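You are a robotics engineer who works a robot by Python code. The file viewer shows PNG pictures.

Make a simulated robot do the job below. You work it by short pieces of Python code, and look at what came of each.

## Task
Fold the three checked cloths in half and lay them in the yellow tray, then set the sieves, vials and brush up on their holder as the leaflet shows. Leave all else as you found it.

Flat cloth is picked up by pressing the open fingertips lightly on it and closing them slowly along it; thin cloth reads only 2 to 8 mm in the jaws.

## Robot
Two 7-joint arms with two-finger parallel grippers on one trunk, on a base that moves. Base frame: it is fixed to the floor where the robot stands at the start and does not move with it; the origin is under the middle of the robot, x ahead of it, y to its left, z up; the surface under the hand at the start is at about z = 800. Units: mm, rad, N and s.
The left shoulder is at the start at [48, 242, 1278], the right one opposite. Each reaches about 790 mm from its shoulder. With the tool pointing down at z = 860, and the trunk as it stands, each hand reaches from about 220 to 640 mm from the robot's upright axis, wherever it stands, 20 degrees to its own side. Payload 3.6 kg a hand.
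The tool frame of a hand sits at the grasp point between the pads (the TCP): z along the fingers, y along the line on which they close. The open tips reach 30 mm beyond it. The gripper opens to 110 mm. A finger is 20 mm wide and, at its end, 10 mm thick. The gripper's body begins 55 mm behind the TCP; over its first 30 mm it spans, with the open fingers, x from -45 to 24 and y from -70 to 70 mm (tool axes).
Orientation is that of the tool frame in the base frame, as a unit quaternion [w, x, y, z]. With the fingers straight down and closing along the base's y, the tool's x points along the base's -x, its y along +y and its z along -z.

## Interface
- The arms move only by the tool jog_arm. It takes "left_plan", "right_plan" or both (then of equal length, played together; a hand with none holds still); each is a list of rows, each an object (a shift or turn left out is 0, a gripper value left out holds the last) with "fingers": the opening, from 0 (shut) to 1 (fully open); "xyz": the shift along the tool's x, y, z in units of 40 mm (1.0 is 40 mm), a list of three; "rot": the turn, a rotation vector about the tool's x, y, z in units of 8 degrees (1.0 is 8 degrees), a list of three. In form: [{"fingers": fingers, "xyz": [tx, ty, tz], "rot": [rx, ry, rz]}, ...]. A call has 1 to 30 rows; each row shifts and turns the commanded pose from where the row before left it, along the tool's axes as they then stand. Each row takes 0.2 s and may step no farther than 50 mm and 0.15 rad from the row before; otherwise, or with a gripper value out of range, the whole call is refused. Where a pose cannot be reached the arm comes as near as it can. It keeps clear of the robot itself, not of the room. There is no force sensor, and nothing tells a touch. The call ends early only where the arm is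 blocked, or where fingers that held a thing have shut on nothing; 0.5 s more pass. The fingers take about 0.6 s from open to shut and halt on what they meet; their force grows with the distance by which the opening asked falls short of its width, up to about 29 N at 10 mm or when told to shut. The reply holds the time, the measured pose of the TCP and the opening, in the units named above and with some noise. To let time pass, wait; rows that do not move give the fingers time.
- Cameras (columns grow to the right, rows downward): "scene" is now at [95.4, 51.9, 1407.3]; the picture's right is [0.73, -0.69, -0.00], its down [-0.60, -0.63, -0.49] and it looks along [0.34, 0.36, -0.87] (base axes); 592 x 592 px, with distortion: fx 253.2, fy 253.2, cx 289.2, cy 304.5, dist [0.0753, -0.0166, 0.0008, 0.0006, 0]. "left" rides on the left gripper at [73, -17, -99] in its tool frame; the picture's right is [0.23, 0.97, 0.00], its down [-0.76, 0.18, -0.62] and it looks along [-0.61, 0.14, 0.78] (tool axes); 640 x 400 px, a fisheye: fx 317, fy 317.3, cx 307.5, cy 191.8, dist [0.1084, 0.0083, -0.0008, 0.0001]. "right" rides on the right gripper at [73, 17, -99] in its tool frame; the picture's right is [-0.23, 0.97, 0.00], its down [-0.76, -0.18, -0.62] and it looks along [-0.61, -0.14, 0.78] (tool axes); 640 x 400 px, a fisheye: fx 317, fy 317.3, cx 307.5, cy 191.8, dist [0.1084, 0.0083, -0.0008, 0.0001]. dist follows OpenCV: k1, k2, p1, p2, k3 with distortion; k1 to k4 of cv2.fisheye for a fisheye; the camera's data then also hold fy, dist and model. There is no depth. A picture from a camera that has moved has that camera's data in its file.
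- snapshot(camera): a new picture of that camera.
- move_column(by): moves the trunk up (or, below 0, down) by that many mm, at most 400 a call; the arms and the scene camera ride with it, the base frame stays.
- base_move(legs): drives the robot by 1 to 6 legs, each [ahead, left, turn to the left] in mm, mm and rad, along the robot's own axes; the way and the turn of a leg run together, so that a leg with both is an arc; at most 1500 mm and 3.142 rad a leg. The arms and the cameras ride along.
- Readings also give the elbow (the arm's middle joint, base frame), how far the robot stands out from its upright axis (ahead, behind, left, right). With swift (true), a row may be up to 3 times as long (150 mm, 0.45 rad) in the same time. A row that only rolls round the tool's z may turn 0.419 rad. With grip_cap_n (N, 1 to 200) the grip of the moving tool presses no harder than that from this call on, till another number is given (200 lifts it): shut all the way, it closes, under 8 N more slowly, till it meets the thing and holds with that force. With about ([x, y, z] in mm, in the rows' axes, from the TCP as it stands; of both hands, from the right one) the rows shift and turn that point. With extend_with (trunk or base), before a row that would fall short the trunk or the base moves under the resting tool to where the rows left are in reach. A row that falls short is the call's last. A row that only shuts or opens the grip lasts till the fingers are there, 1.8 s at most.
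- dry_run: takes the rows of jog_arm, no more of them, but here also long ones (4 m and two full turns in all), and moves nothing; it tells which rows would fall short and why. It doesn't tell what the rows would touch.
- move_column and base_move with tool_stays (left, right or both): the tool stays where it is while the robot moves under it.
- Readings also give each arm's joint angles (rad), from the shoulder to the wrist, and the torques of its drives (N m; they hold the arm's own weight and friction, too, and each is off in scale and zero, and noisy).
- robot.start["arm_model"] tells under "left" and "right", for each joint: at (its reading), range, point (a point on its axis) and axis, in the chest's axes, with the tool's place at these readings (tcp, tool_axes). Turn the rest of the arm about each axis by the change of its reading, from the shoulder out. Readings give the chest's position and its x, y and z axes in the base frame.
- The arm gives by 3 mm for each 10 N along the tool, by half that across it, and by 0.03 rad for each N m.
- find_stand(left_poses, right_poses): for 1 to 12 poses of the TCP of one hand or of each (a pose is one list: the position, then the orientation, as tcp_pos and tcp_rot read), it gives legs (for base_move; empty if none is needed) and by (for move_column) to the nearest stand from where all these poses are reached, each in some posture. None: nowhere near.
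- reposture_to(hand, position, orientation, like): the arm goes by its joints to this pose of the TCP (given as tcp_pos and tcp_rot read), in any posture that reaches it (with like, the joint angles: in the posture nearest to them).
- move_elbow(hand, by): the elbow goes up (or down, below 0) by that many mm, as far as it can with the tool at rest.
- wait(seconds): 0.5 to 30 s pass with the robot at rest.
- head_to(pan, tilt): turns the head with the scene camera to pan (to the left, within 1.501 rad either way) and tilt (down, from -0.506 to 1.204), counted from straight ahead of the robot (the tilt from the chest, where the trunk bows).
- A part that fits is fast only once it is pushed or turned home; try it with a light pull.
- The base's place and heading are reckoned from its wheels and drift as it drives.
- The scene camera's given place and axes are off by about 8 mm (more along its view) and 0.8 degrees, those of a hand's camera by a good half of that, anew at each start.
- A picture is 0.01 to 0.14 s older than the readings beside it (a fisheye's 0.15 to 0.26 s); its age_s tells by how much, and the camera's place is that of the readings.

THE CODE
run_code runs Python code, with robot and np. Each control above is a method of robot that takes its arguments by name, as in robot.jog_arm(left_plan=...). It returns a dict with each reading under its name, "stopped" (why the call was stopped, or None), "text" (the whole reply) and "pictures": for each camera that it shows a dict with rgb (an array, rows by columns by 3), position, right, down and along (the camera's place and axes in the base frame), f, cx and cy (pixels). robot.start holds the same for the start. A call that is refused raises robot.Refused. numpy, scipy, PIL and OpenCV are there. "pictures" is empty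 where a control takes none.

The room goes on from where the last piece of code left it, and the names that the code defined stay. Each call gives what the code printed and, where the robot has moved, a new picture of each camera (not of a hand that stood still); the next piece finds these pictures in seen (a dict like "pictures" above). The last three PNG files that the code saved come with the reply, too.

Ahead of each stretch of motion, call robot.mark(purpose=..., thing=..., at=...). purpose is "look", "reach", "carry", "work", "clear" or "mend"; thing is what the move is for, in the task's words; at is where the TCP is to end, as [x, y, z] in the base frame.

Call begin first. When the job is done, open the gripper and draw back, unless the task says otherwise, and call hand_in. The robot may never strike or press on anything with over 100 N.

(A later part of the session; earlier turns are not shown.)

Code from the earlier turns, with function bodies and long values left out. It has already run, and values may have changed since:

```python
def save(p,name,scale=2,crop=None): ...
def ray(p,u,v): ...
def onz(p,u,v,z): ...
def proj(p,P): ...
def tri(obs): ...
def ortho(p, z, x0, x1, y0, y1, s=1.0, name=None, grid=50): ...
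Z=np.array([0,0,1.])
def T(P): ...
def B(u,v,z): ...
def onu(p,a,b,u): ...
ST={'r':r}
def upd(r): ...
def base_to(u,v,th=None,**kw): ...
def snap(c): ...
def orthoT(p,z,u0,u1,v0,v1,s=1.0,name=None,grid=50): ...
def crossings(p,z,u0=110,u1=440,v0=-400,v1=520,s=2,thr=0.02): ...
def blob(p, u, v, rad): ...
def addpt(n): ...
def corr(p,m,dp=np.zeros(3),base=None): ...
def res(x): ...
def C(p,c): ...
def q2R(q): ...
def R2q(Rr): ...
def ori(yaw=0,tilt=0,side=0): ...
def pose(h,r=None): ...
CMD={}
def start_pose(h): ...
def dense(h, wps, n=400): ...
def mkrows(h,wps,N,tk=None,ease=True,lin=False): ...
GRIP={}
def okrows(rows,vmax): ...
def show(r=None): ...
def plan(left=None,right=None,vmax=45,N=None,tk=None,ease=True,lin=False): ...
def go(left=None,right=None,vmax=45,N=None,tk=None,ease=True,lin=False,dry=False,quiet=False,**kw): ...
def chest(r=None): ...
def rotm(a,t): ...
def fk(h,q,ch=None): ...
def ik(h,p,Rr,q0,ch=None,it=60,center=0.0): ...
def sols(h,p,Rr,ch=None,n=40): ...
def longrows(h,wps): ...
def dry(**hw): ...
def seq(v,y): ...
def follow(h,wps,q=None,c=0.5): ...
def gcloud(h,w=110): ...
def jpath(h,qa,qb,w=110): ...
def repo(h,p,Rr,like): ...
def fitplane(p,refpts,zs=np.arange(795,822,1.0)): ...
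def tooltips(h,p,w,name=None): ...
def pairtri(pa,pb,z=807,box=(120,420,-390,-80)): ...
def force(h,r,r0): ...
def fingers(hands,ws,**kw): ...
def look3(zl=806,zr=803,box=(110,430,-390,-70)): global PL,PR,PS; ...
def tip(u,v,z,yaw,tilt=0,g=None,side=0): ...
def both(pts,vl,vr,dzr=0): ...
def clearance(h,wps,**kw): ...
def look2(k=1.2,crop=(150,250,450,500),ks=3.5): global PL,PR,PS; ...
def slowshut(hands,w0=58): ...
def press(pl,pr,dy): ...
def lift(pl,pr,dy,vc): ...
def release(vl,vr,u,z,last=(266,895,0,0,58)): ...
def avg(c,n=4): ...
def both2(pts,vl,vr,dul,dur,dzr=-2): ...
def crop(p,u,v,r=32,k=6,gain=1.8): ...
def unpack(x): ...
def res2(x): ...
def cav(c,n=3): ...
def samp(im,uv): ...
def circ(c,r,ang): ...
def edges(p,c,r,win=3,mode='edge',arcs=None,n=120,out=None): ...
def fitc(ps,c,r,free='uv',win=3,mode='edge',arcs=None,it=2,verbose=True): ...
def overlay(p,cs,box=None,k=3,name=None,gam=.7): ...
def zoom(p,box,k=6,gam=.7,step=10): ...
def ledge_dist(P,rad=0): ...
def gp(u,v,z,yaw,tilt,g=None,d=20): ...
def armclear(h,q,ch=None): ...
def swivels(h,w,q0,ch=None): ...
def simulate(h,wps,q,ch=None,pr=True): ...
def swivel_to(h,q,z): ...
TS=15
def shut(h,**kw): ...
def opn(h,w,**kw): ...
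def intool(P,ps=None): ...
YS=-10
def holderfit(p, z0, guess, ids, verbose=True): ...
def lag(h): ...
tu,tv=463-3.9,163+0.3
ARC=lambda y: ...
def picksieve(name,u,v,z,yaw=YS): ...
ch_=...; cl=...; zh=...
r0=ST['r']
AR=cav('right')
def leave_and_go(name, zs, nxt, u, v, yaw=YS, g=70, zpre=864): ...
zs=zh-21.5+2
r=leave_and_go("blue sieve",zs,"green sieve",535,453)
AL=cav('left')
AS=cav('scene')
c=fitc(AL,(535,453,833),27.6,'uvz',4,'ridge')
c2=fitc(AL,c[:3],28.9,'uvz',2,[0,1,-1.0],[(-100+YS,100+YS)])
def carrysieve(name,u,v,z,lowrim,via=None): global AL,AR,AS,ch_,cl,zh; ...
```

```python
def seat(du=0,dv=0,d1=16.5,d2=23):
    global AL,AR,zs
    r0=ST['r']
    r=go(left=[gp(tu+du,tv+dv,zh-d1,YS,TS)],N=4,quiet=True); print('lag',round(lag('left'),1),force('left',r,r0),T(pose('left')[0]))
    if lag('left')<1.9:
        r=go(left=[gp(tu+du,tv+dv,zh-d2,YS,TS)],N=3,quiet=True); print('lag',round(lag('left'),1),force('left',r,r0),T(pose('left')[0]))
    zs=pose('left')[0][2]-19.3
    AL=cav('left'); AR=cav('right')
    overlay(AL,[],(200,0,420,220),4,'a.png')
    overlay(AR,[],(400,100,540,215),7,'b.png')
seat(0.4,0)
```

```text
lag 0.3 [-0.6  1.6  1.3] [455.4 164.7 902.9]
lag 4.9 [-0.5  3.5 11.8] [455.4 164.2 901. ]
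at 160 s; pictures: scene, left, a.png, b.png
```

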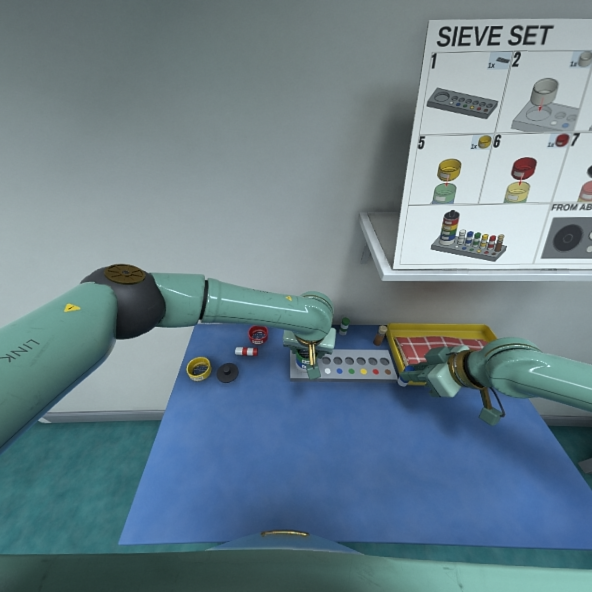

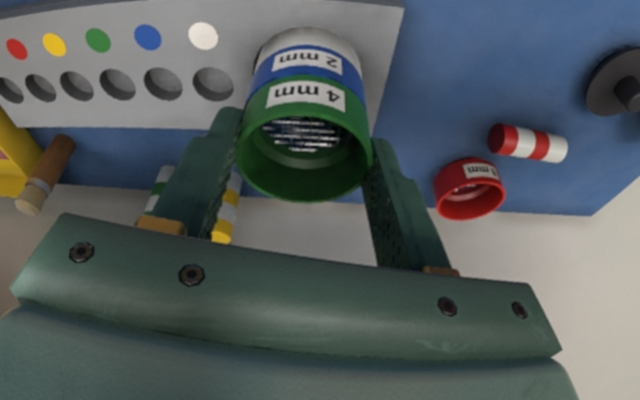

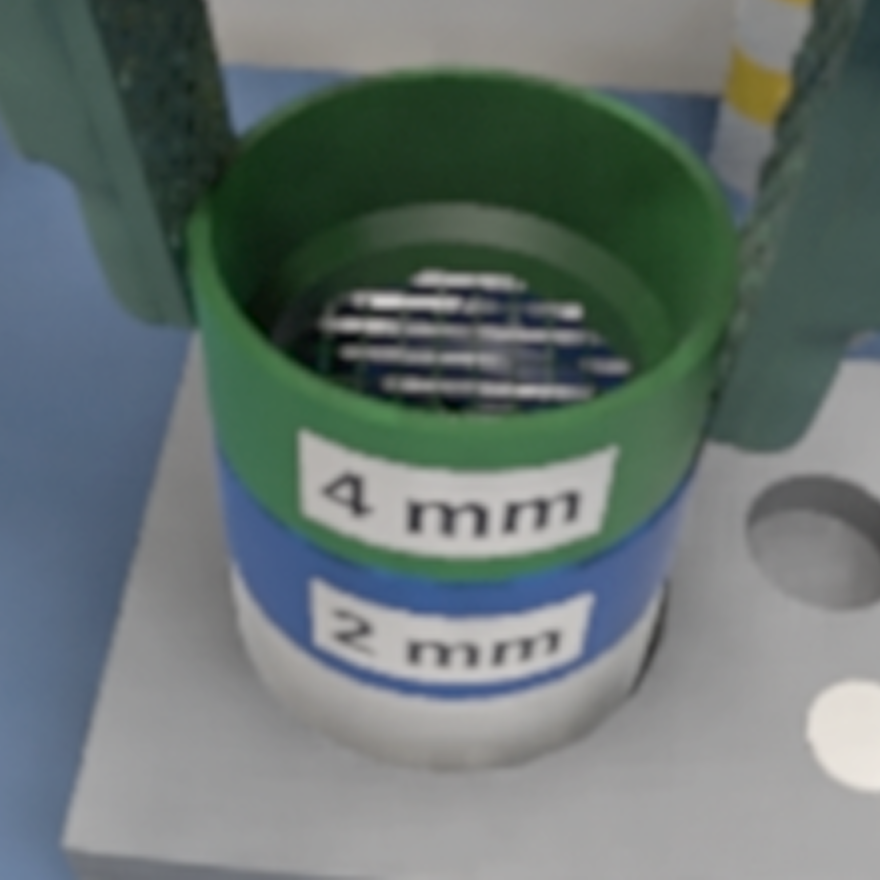

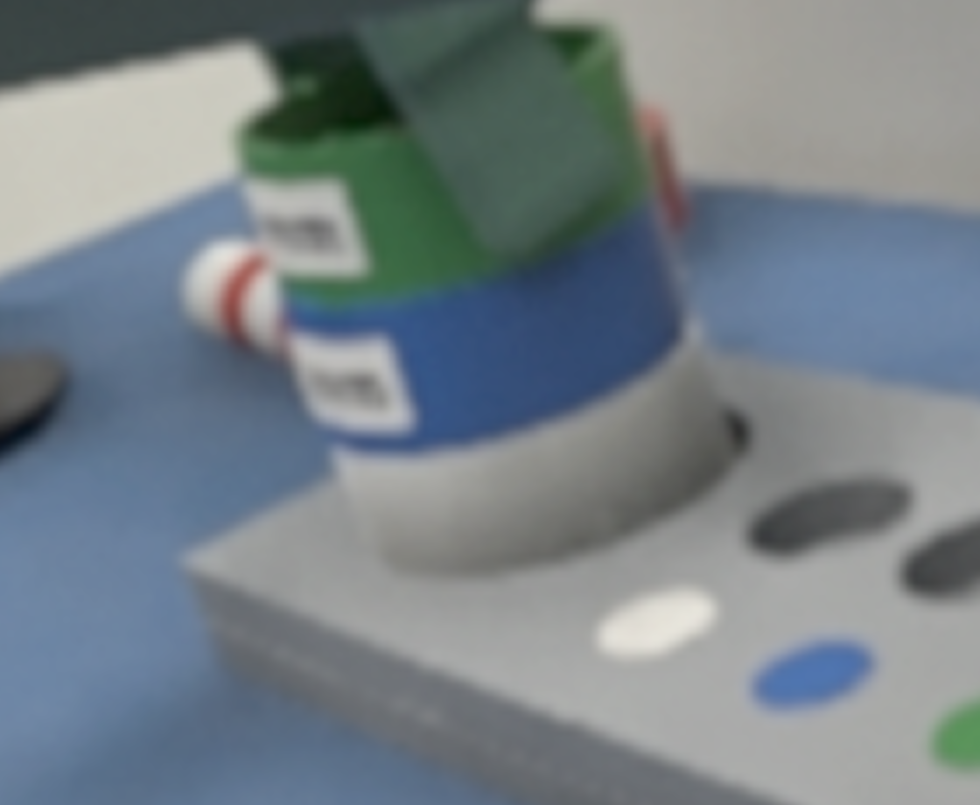

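```python
def relax(h):
    d=lag(h)-0.6
    if d>1:
        p,Rr=CMD[h]; go(**{h:[(p+Z*d,Rr,None)]},N=1,quiet=True)
relax('left')
r=leave_and_go("green sieve",zs,"yellow sieve",445,449)
AL=cav('left'); AS=cav('scene'); AR=cav('right')
c=fitc(AL,(445,449,833),27.6,'uvz',4,'ridge')
overlay(AL,[c],(200,20,420,220),4,'a.png')
overlay(AR,[],(400,100,540,215),7,'b.png');
```

```text
13 rows
left [430.  452.1 883.3] grip 69.6 err [ 0.1  0.5 -0. ] [-0.004 -0.    -0.001] q [1.47, 0.813, -2.042, 1.81, 1.279, -1.038, 1.386] elb [ 251.9  667.1 1223.9] tq [10.61, -1.33, 7.04, 1.25, -0.21, 0.09, 0.09]
right [391.  -76.4 909.3] grip 20.9 err [-0.9  0.4  0.3] [ 0.002 -0.001 -0.001] q [0.986, 1.236, -1.503, 1.962, 1.213, -0.686, 0.344] elb [ 114.8 -308.2 1199.9] tq [10.19, 4.55, 6.08, 2.4, 0.09, 0.29, 0.08]
t 164.2 stopped None chest [  -1.3  220.1 1279.3]
[444.99 449.27 833.34  27.6 ] inl 120/120
at 164 s; pictures: scene, left, a.png, b.png
```

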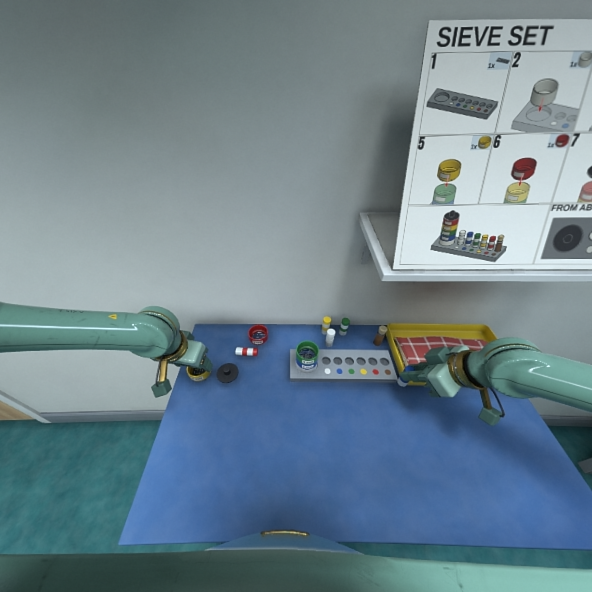

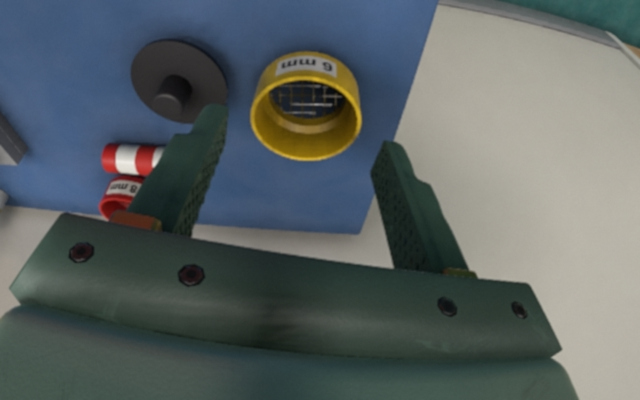

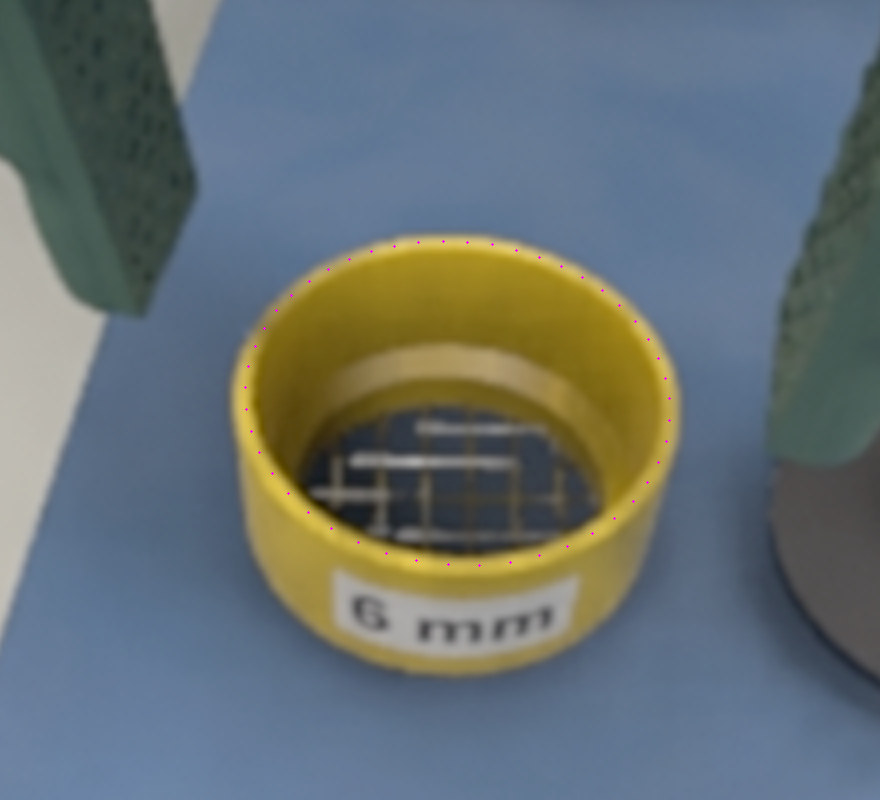

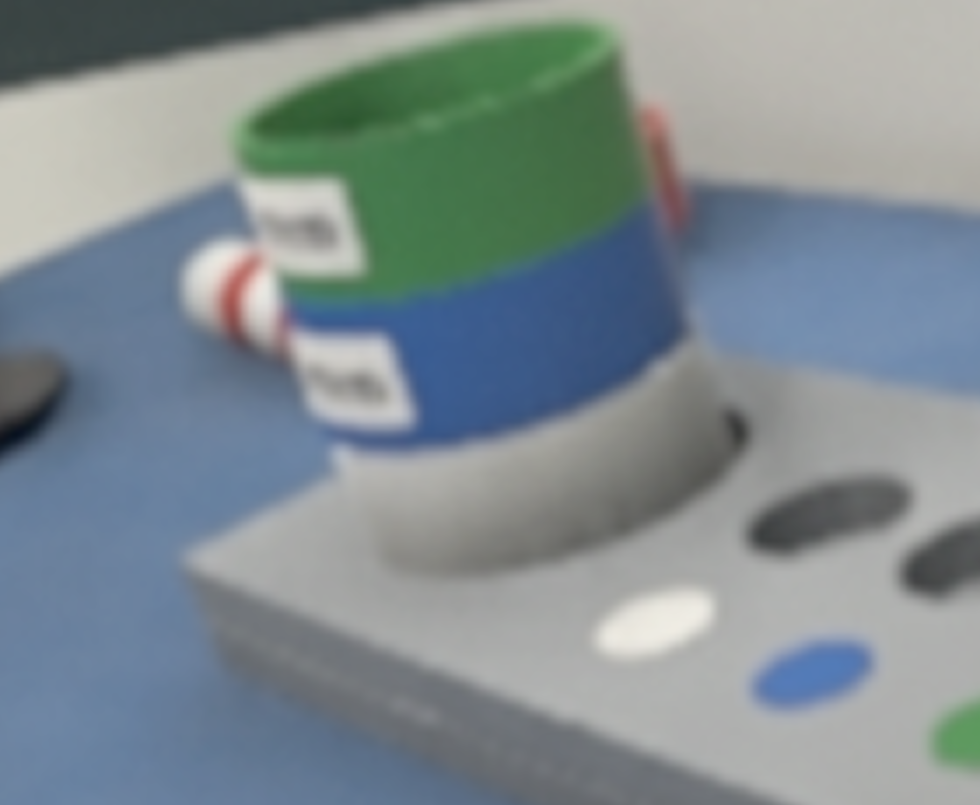

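```python
lidc=fitc(AL,(432,377,812),29,'uvz',5,[-1,0,0.0] and [1,0,-1.0])
if lidc[2]<813.5 or lidc[1]<375:
    carrysieve("yellow sieve",445,450.6,826.5,887.5)
else:
    overlay(AL,[lidc],(100,20,300,180),4,'a.png')
```

```text
[440.   374.58 812.19  29.  ] inl 98/102
left [440.6 451.3 846.1] grip 56.6 err [ 0.7 -0.2  0.3] [-0.004 -0.     0.001] q [1.401, 0.745, -2.059, 1.674, 1.234, -0.942, 1.346] elb [ 260.3  650.6 1204. ] tq [10.48, -0.64, 6.3, 2.03, -0.13, -0.04, 0.16]
right [391.1 -76.3 909.2] grip 20.9 err [-0.8  0.5  0.2] [ 0.002 -0.001 -0.001] q [0.986, 1.236, -1.503, 1.962, 1.213, -0.686, 0.344] elb [ 115.  -308.3 1198.9] tq [10.07, 4.63, 6.26, 2.49, 0.1, 0.32, 0.05]
t 166.4 stopped None chest [  -1.1  220.1 1278.9]
[446.43 449.4  832.85  27.6 ] inl 70/74
in tool [-2.38 -0.77 14.36]
16 rows
left [454.4 164.2 942.1] grip 56.4 err [ 0.4 -0.   0.3] [-0.001  0.001 -0.003] q [1.531, 0.007, -1.923, 1.356, 1.627, -1.325, 1.698] elb [ 329.7  431.5 1231.1] tq [13.66, -1.76, 7.33, 0.6, -0.26, 0.05, 0.11]
right [391.1 -76.3 909.3] grip 20.9 err [-0.8  0.5  0.3] [ 0.005 -0.002 -0.002] q [0.986, 1.236, -1.503, 1.963, 1.213, -0.686, 0.344] elb [ 115.  -308.3 1198.9] tq [10.06, 4.73, 6.07, 2.43, 0.07, 0.29, 0.07]
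t 170.2 stopped None chest [  -1.2  220.1 1278.9]
[460.32 162.4  928.86  27.6 ] inl 59/73
in tool [-2.48 -0.71 14.36]
[460.24 162.4  887.5   27.6 ] inl 41/42
correction [-0.08 -0.  ]
at 170 s; pictures: scene, left, a.png, b.png
```

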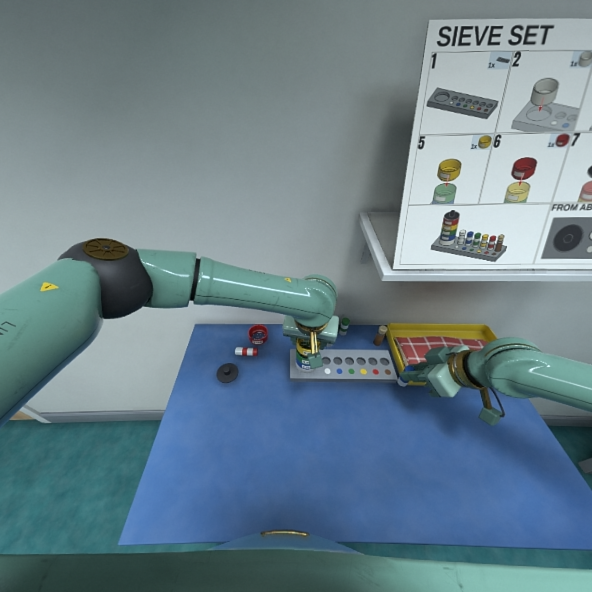

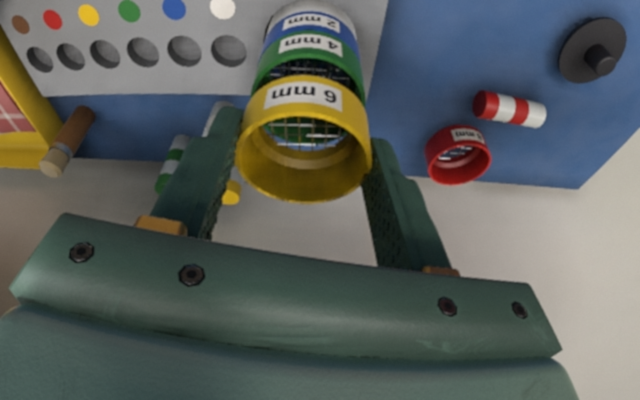

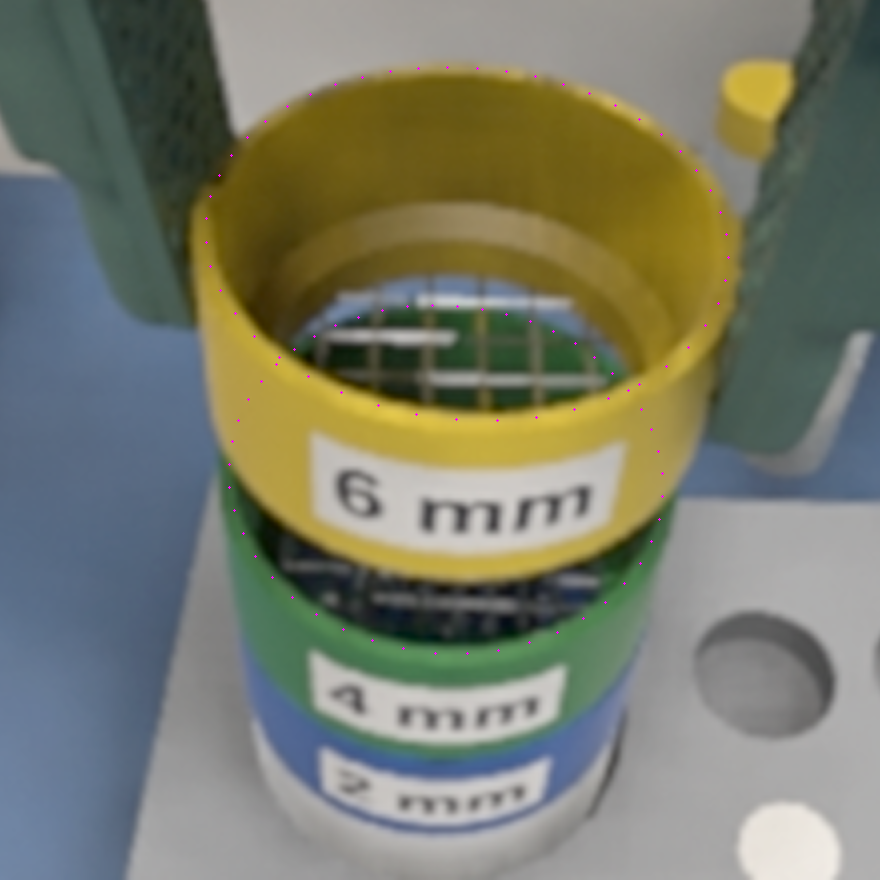

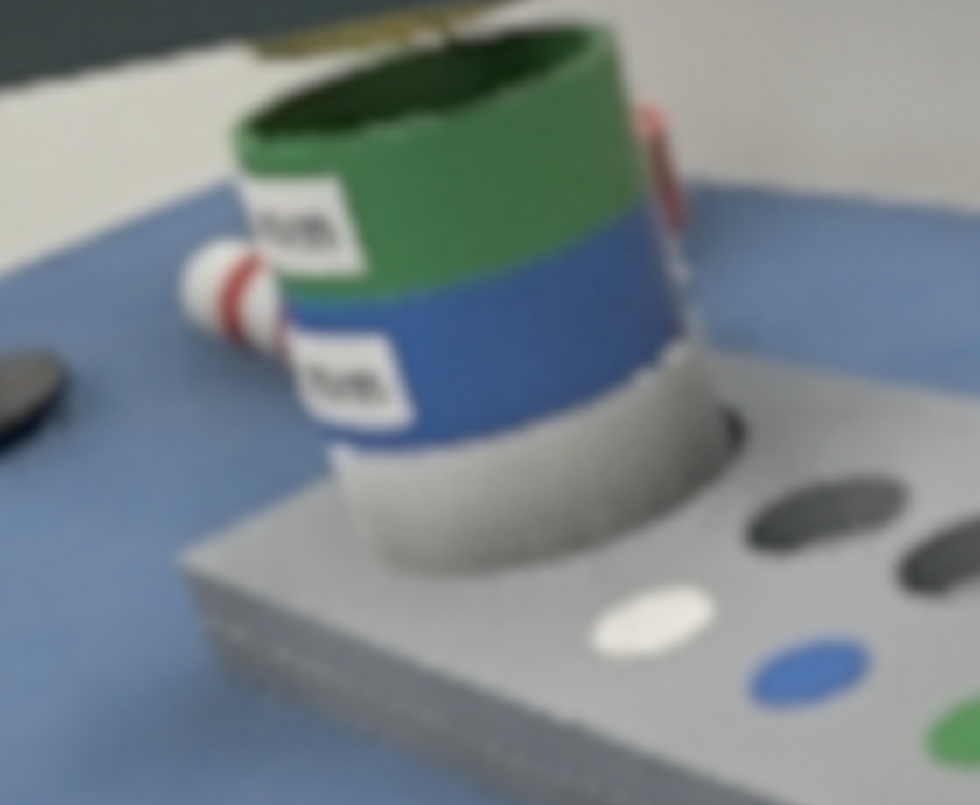

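```python
seat(0.2,0,15.5,20.8)
```

```text
lag 0.4 [-1.7  3.1  2.9] [454.8 164.  926.7]
lag 3.3 [-0.9  0.9  8.7] [454.8 163.7 924.3]
at 172 s; pictures: scene, left, a.png, b.png
```

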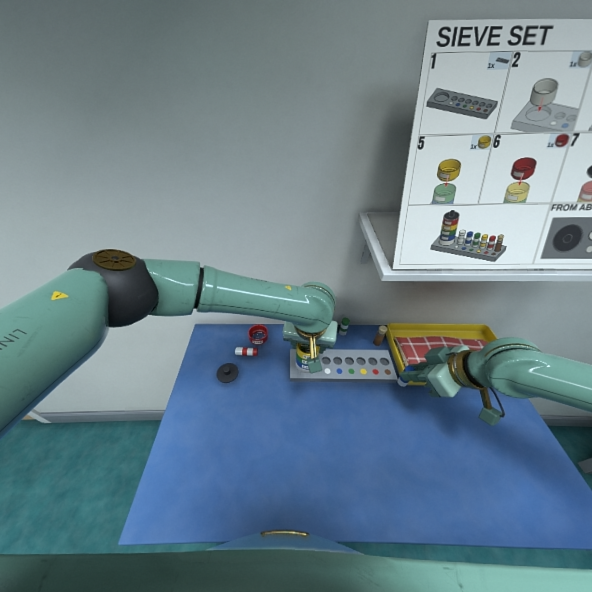

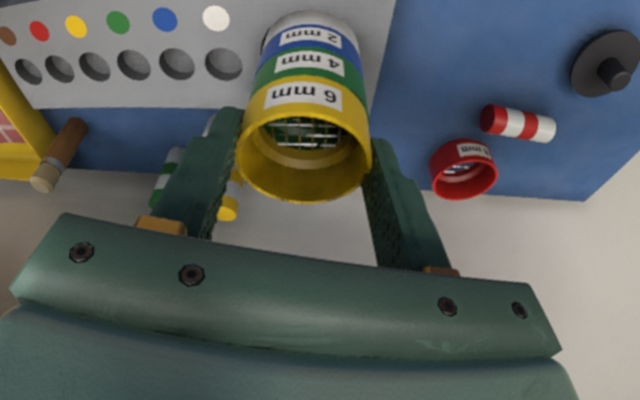

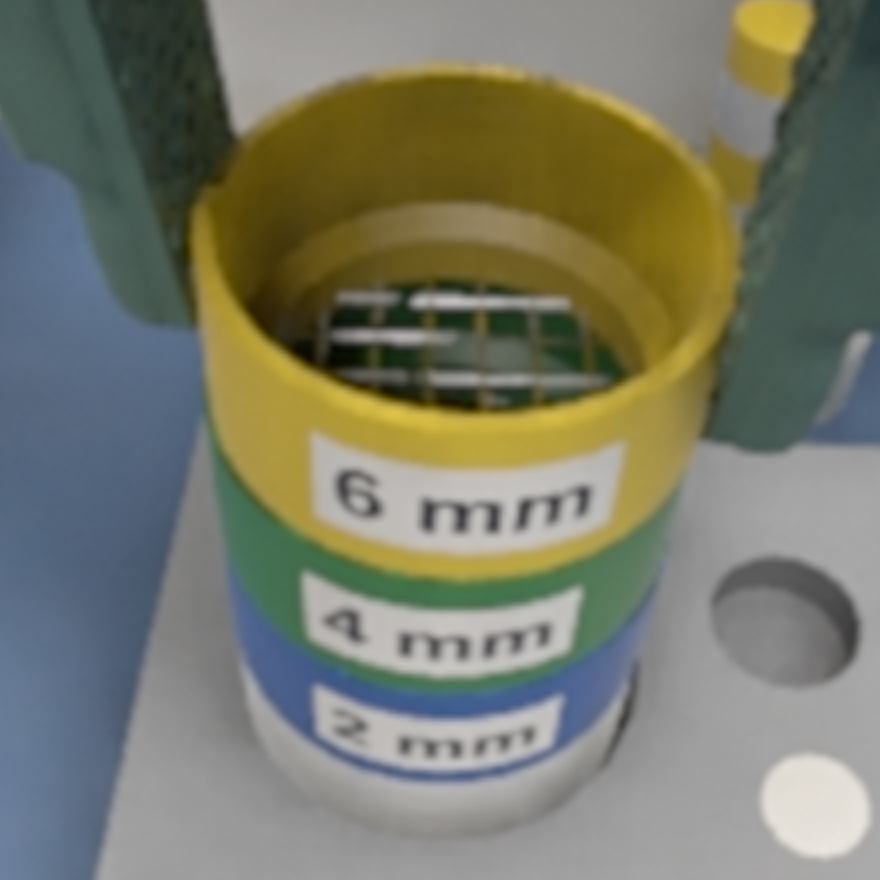

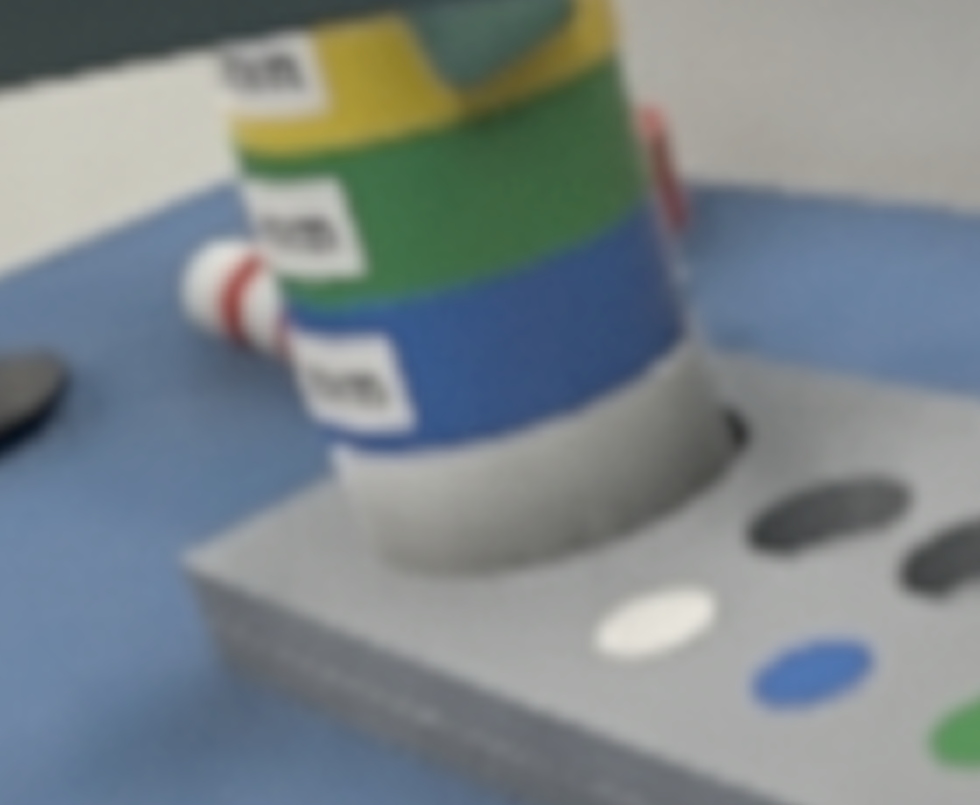

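```python
relax('left')
r=leave_and_go("yellow sieve",zs,"red sieve",560,303)
AL=cav('left'); AS=cav('scene'); AR=cav('right')
c=fitc(AL,(560,303,833),27.6,'uvz',4,'ridge')
c2=fitc(AL,c[:3],28.9,'uvz',2,[1,0,-1.0],[(-100+YS,100+YS)])
overlay(AL,[c,c2],(200,0,420,220),4,'a.png')
orthoT(AL,814,470,550,270,380,8,'b.png',10);
```

```text
10 rows
left [545.3 305.3 883.3] grip 69.6 err [ 0.4 -0.3 -0. ] [-0.004 -0.     0.001] q [1.393, 0.25, -1.88, 1.117, 1.58, -1.11, 1.176] elb [ 319.4  507.6 1191. ] tq [14.81, -1.65, 6.2, 0.57, -0.17, 0.09, 0.17]
right [391.1 -76.3 909.3] grip 20.9 err [-0.8  0.5  0.3] [ 0.004 -0.001 -0.   ] q [0.986, 1.236, -1.503, 1.962, 1.213, -0.686, 0.344] elb [ 115.  -308.4 1200. ] tq [10.15, 4.51, 6.02, 2.29, 0.09, 0.36, 0.02]
t 176.2 stopped None chest [  -1.2  220.  1279.3]
[557.7 300.  835.7  27.6] inl 95/119
[557.85 300.65 833.47  28.9 ] inl 55/66
at 176 s; pictures: scene, left, a.png, b.png
```

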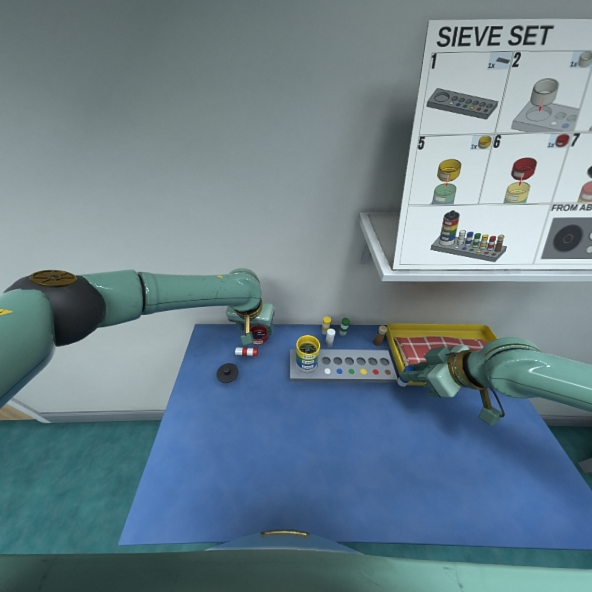

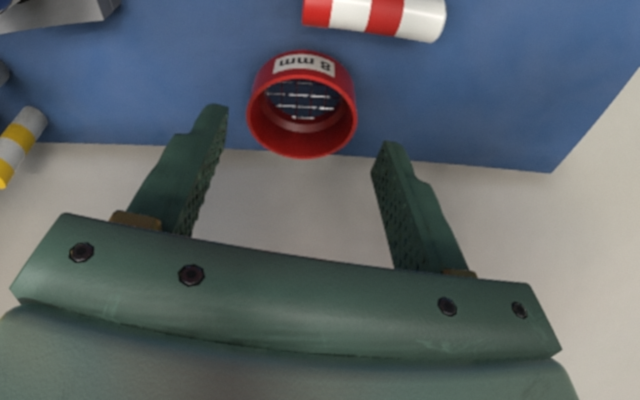

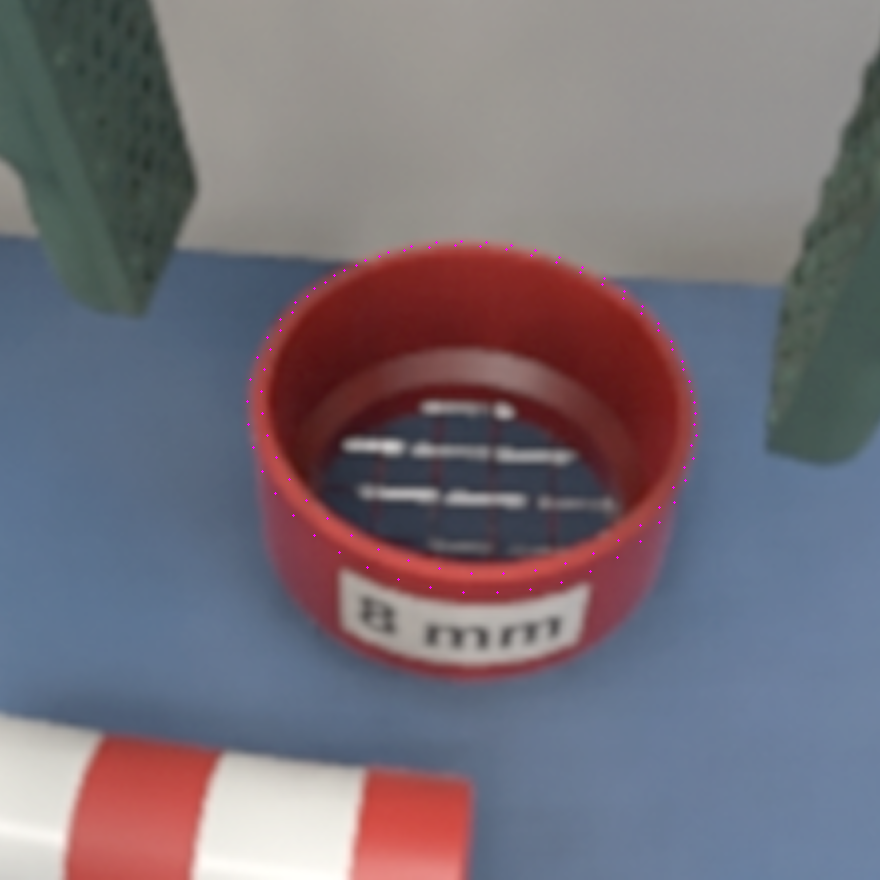

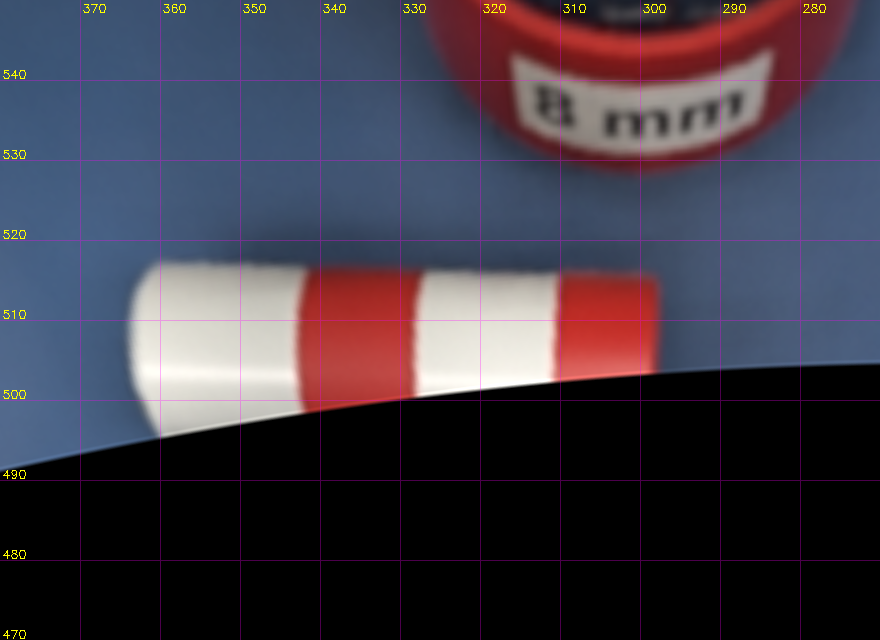

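```python
carrysieve("red sieve",558.5,302.2,826.7,911.0,via=(500,250))
```

```text
left [554.4 302.6 846.4] grip 56.4 err [ 1.  -0.5  0.4] [0.002 0.001 0.002] q [1.3, 0.162, -1.859, 0.913, 1.567, -1.049, 1.058] elb [ 312.3  480.3 1163.9] tq [14.26, -2.37, 6.09, 0.14, -0.14, 0.07, 0.08]
right [391.1 -76.4 909.2] grip 20.9 err [-0.8  0.4  0.2] [ 0.004 -0.001 -0.   ] q [0.986, 1.236, -1.503, 1.962, 1.213, -0.686, 0.344] elb [ 115.  -308.4 1200. ] tq [10.17, 4.76, 6.13, 2.62, 0.11, 0.34, 0.06]
t 178.2 stopped None chest [  -1.2  219.9 1279.3]
[558.88 300.7  834.29  27.6 ] inl 65/74
in tool [-1.44 -1.1  12.91]
11 rows
left [455.  164.3 965.4] grip 56.4 err [1.  0.1 0.1] [-0.    -0.003 -0.002] q [1.574, 0.021, -1.899, 1.398, 1.665, -1.368, 1.719] elb [ 332.1  436.2 1244.9] tq [13.5, -1.92, 7.77, 0.34, -0.26, -0.02, 0.07]
right [391.1 -76.2 909.3] grip 20.9 err [-0.7  0.6  0.3] [ 0.004 -0.001 -0.   ] q [0.988, 1.236, -1.503, 1.963, 1.215, -0.686, 0.344] elb [ 114.8 -308.3 1199.1] tq [10.13, 4.73, 6.05, 2.64, 0.09, 0.27, 0.07]
t 180.9 stopped None chest [  -0.8  220.3 1278.8]
[459.15 162.16 954.22  27.6 ] inl 58/68
in tool [-1.4  -1.33 11.96]
[460.54 162.44 911.    27.6 ] inl 46/53
correction [1.39 0.28]
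at 181 s; pictures: scene, left, a.png, b.png
```

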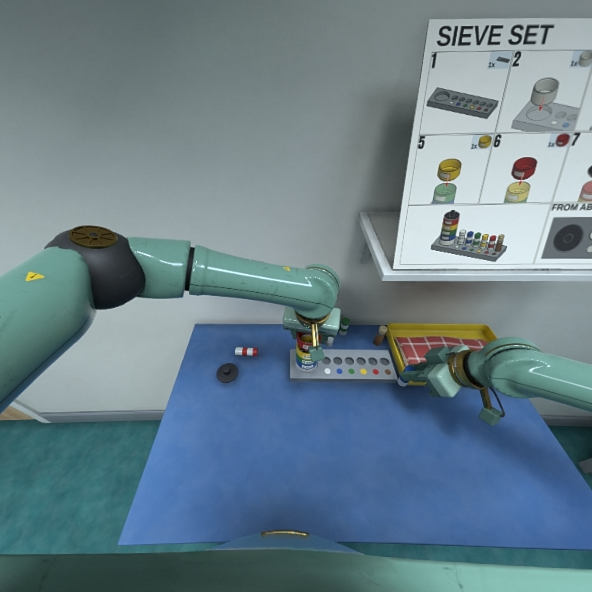

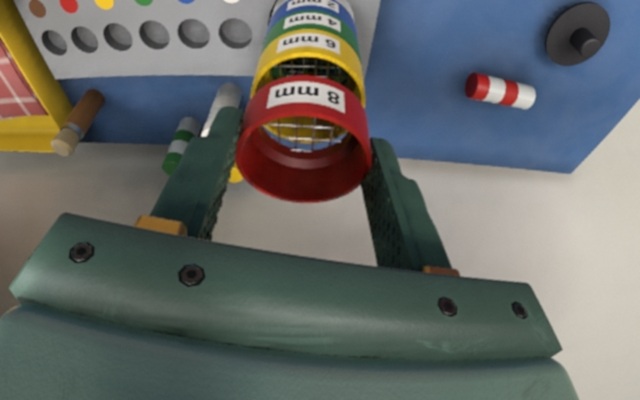

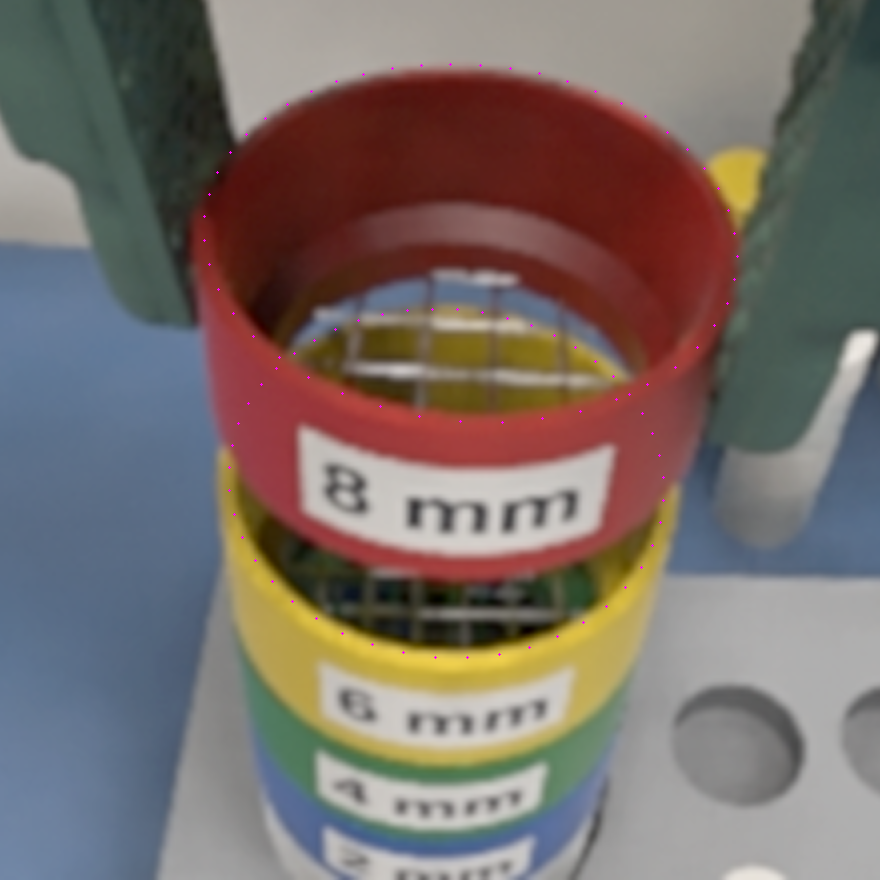

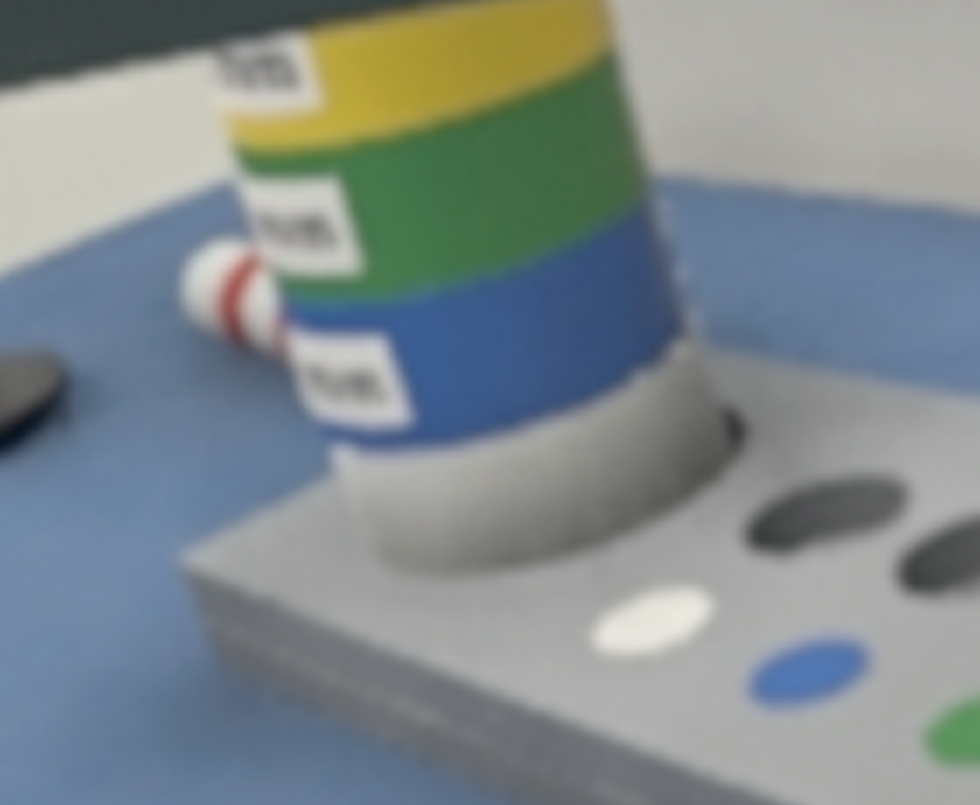

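```python
seat(0.0,0,15.5,20.3)
```

```text
lag 0.2 [-0.9  1.7  1.6] [455.1 164.3 950. ]
lag 2.7 [-2.   2.6  7.4] [454.7 163.7 947.7]
at 183 s; pictures: scene, left, a.png, b.png
```

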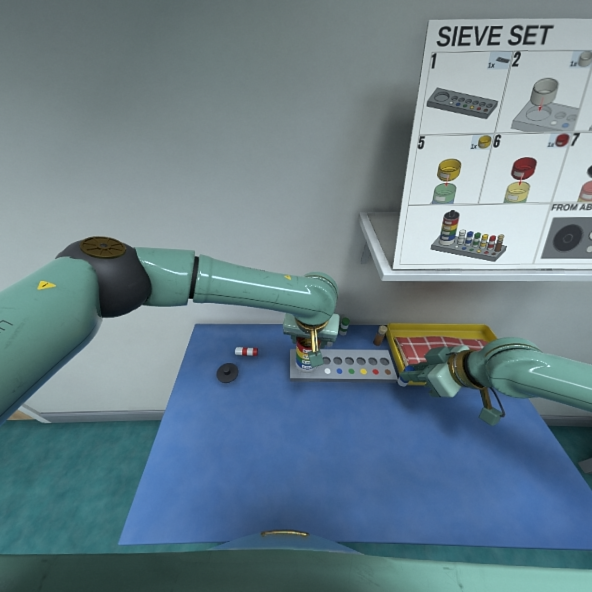

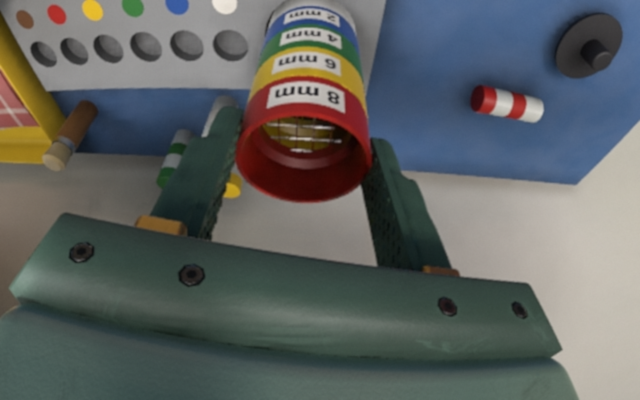

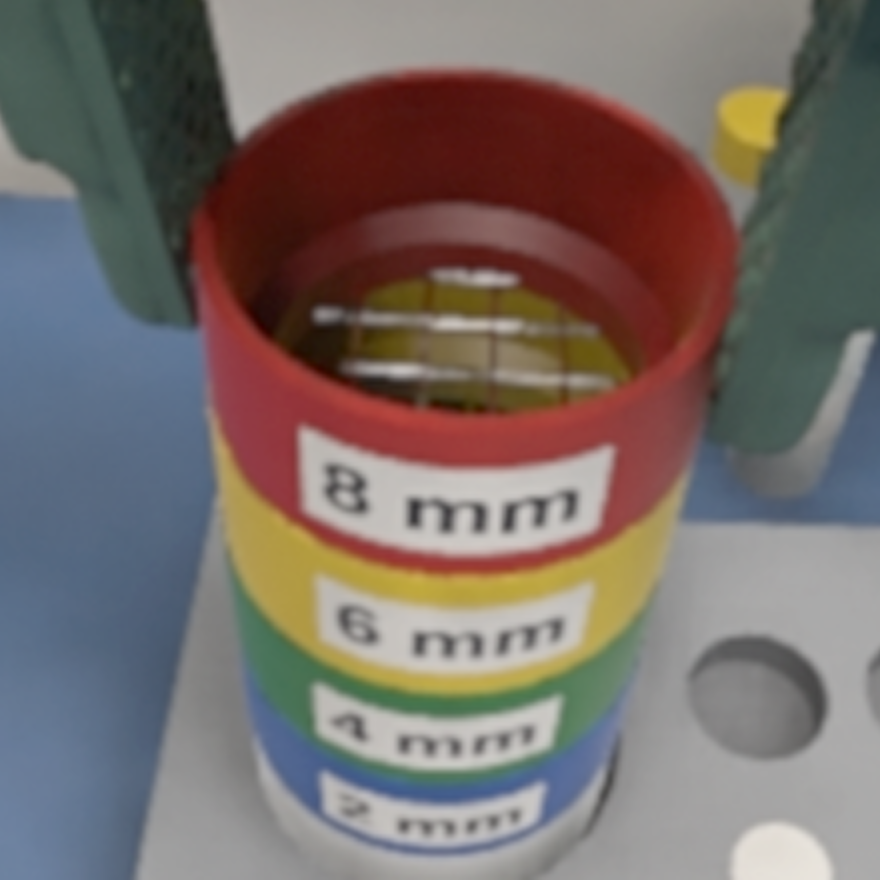

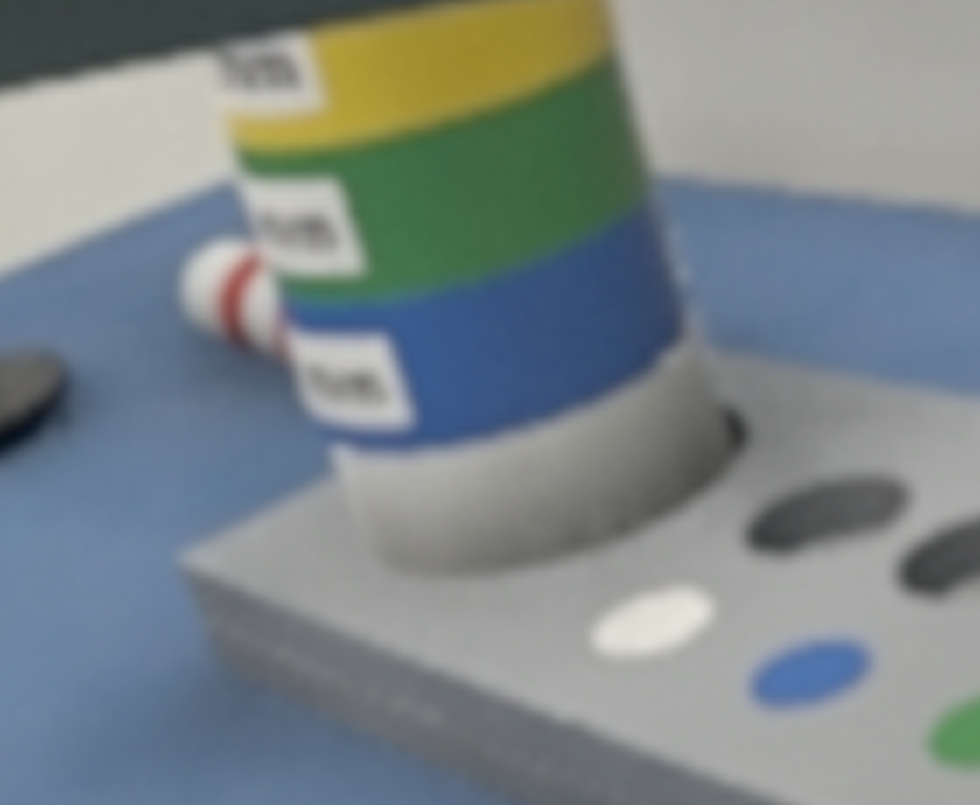

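```python
relax('left')
r=leave_and_go("red sieve",zs,"lid",439,375.5,g=36,zpre=858)
AL=cav('left'); AS=cav('scene')
lidc=fitc(AL,(440,375,812),29,'uvz',4,[1,0,-1.0])
kn=[(lidc[0],lidc[1],lidc[2],8),(lidc[0],lidc[1],lidc[2]+20,8)]
overlay(AL,[lidc]+kn,(220,20,400,200),5,'a.png',gam=.5);
```

```text
12 rows
left [426.  377.5 877. ] grip 36.5 err [ 0.6 -0.4 -0.3] [-0.004 -0.    -0.003] q [1.452, 0.614, -2.04, 1.784, 1.264, -1.115, 1.592] elb [ 286.4  616.2 1211.9] tq [11.24, -0.97, 6.99, 2.09, -0.25, -0.13, 0.14]
right [390.9 -76.3 909.3] grip 20.9 err [-1.   0.6  0.3] [ 0.004 -0.001 -0.   ] q [0.986, 1.236, -1.503, 1.963, 1.215, -0.688, 0.344] elb [ 114.8 -308.3 1199.1] tq [10.44, 4.77, 6.11, 2.38, 0.2, 0.4, 0.02]
t 186.8 stopped None chest [  -1.2  220.1 1279.1]
[439.46 374.12 809.55  29.  ] inl 112/118
at 187 s; pictures: scene, left, a.png
```

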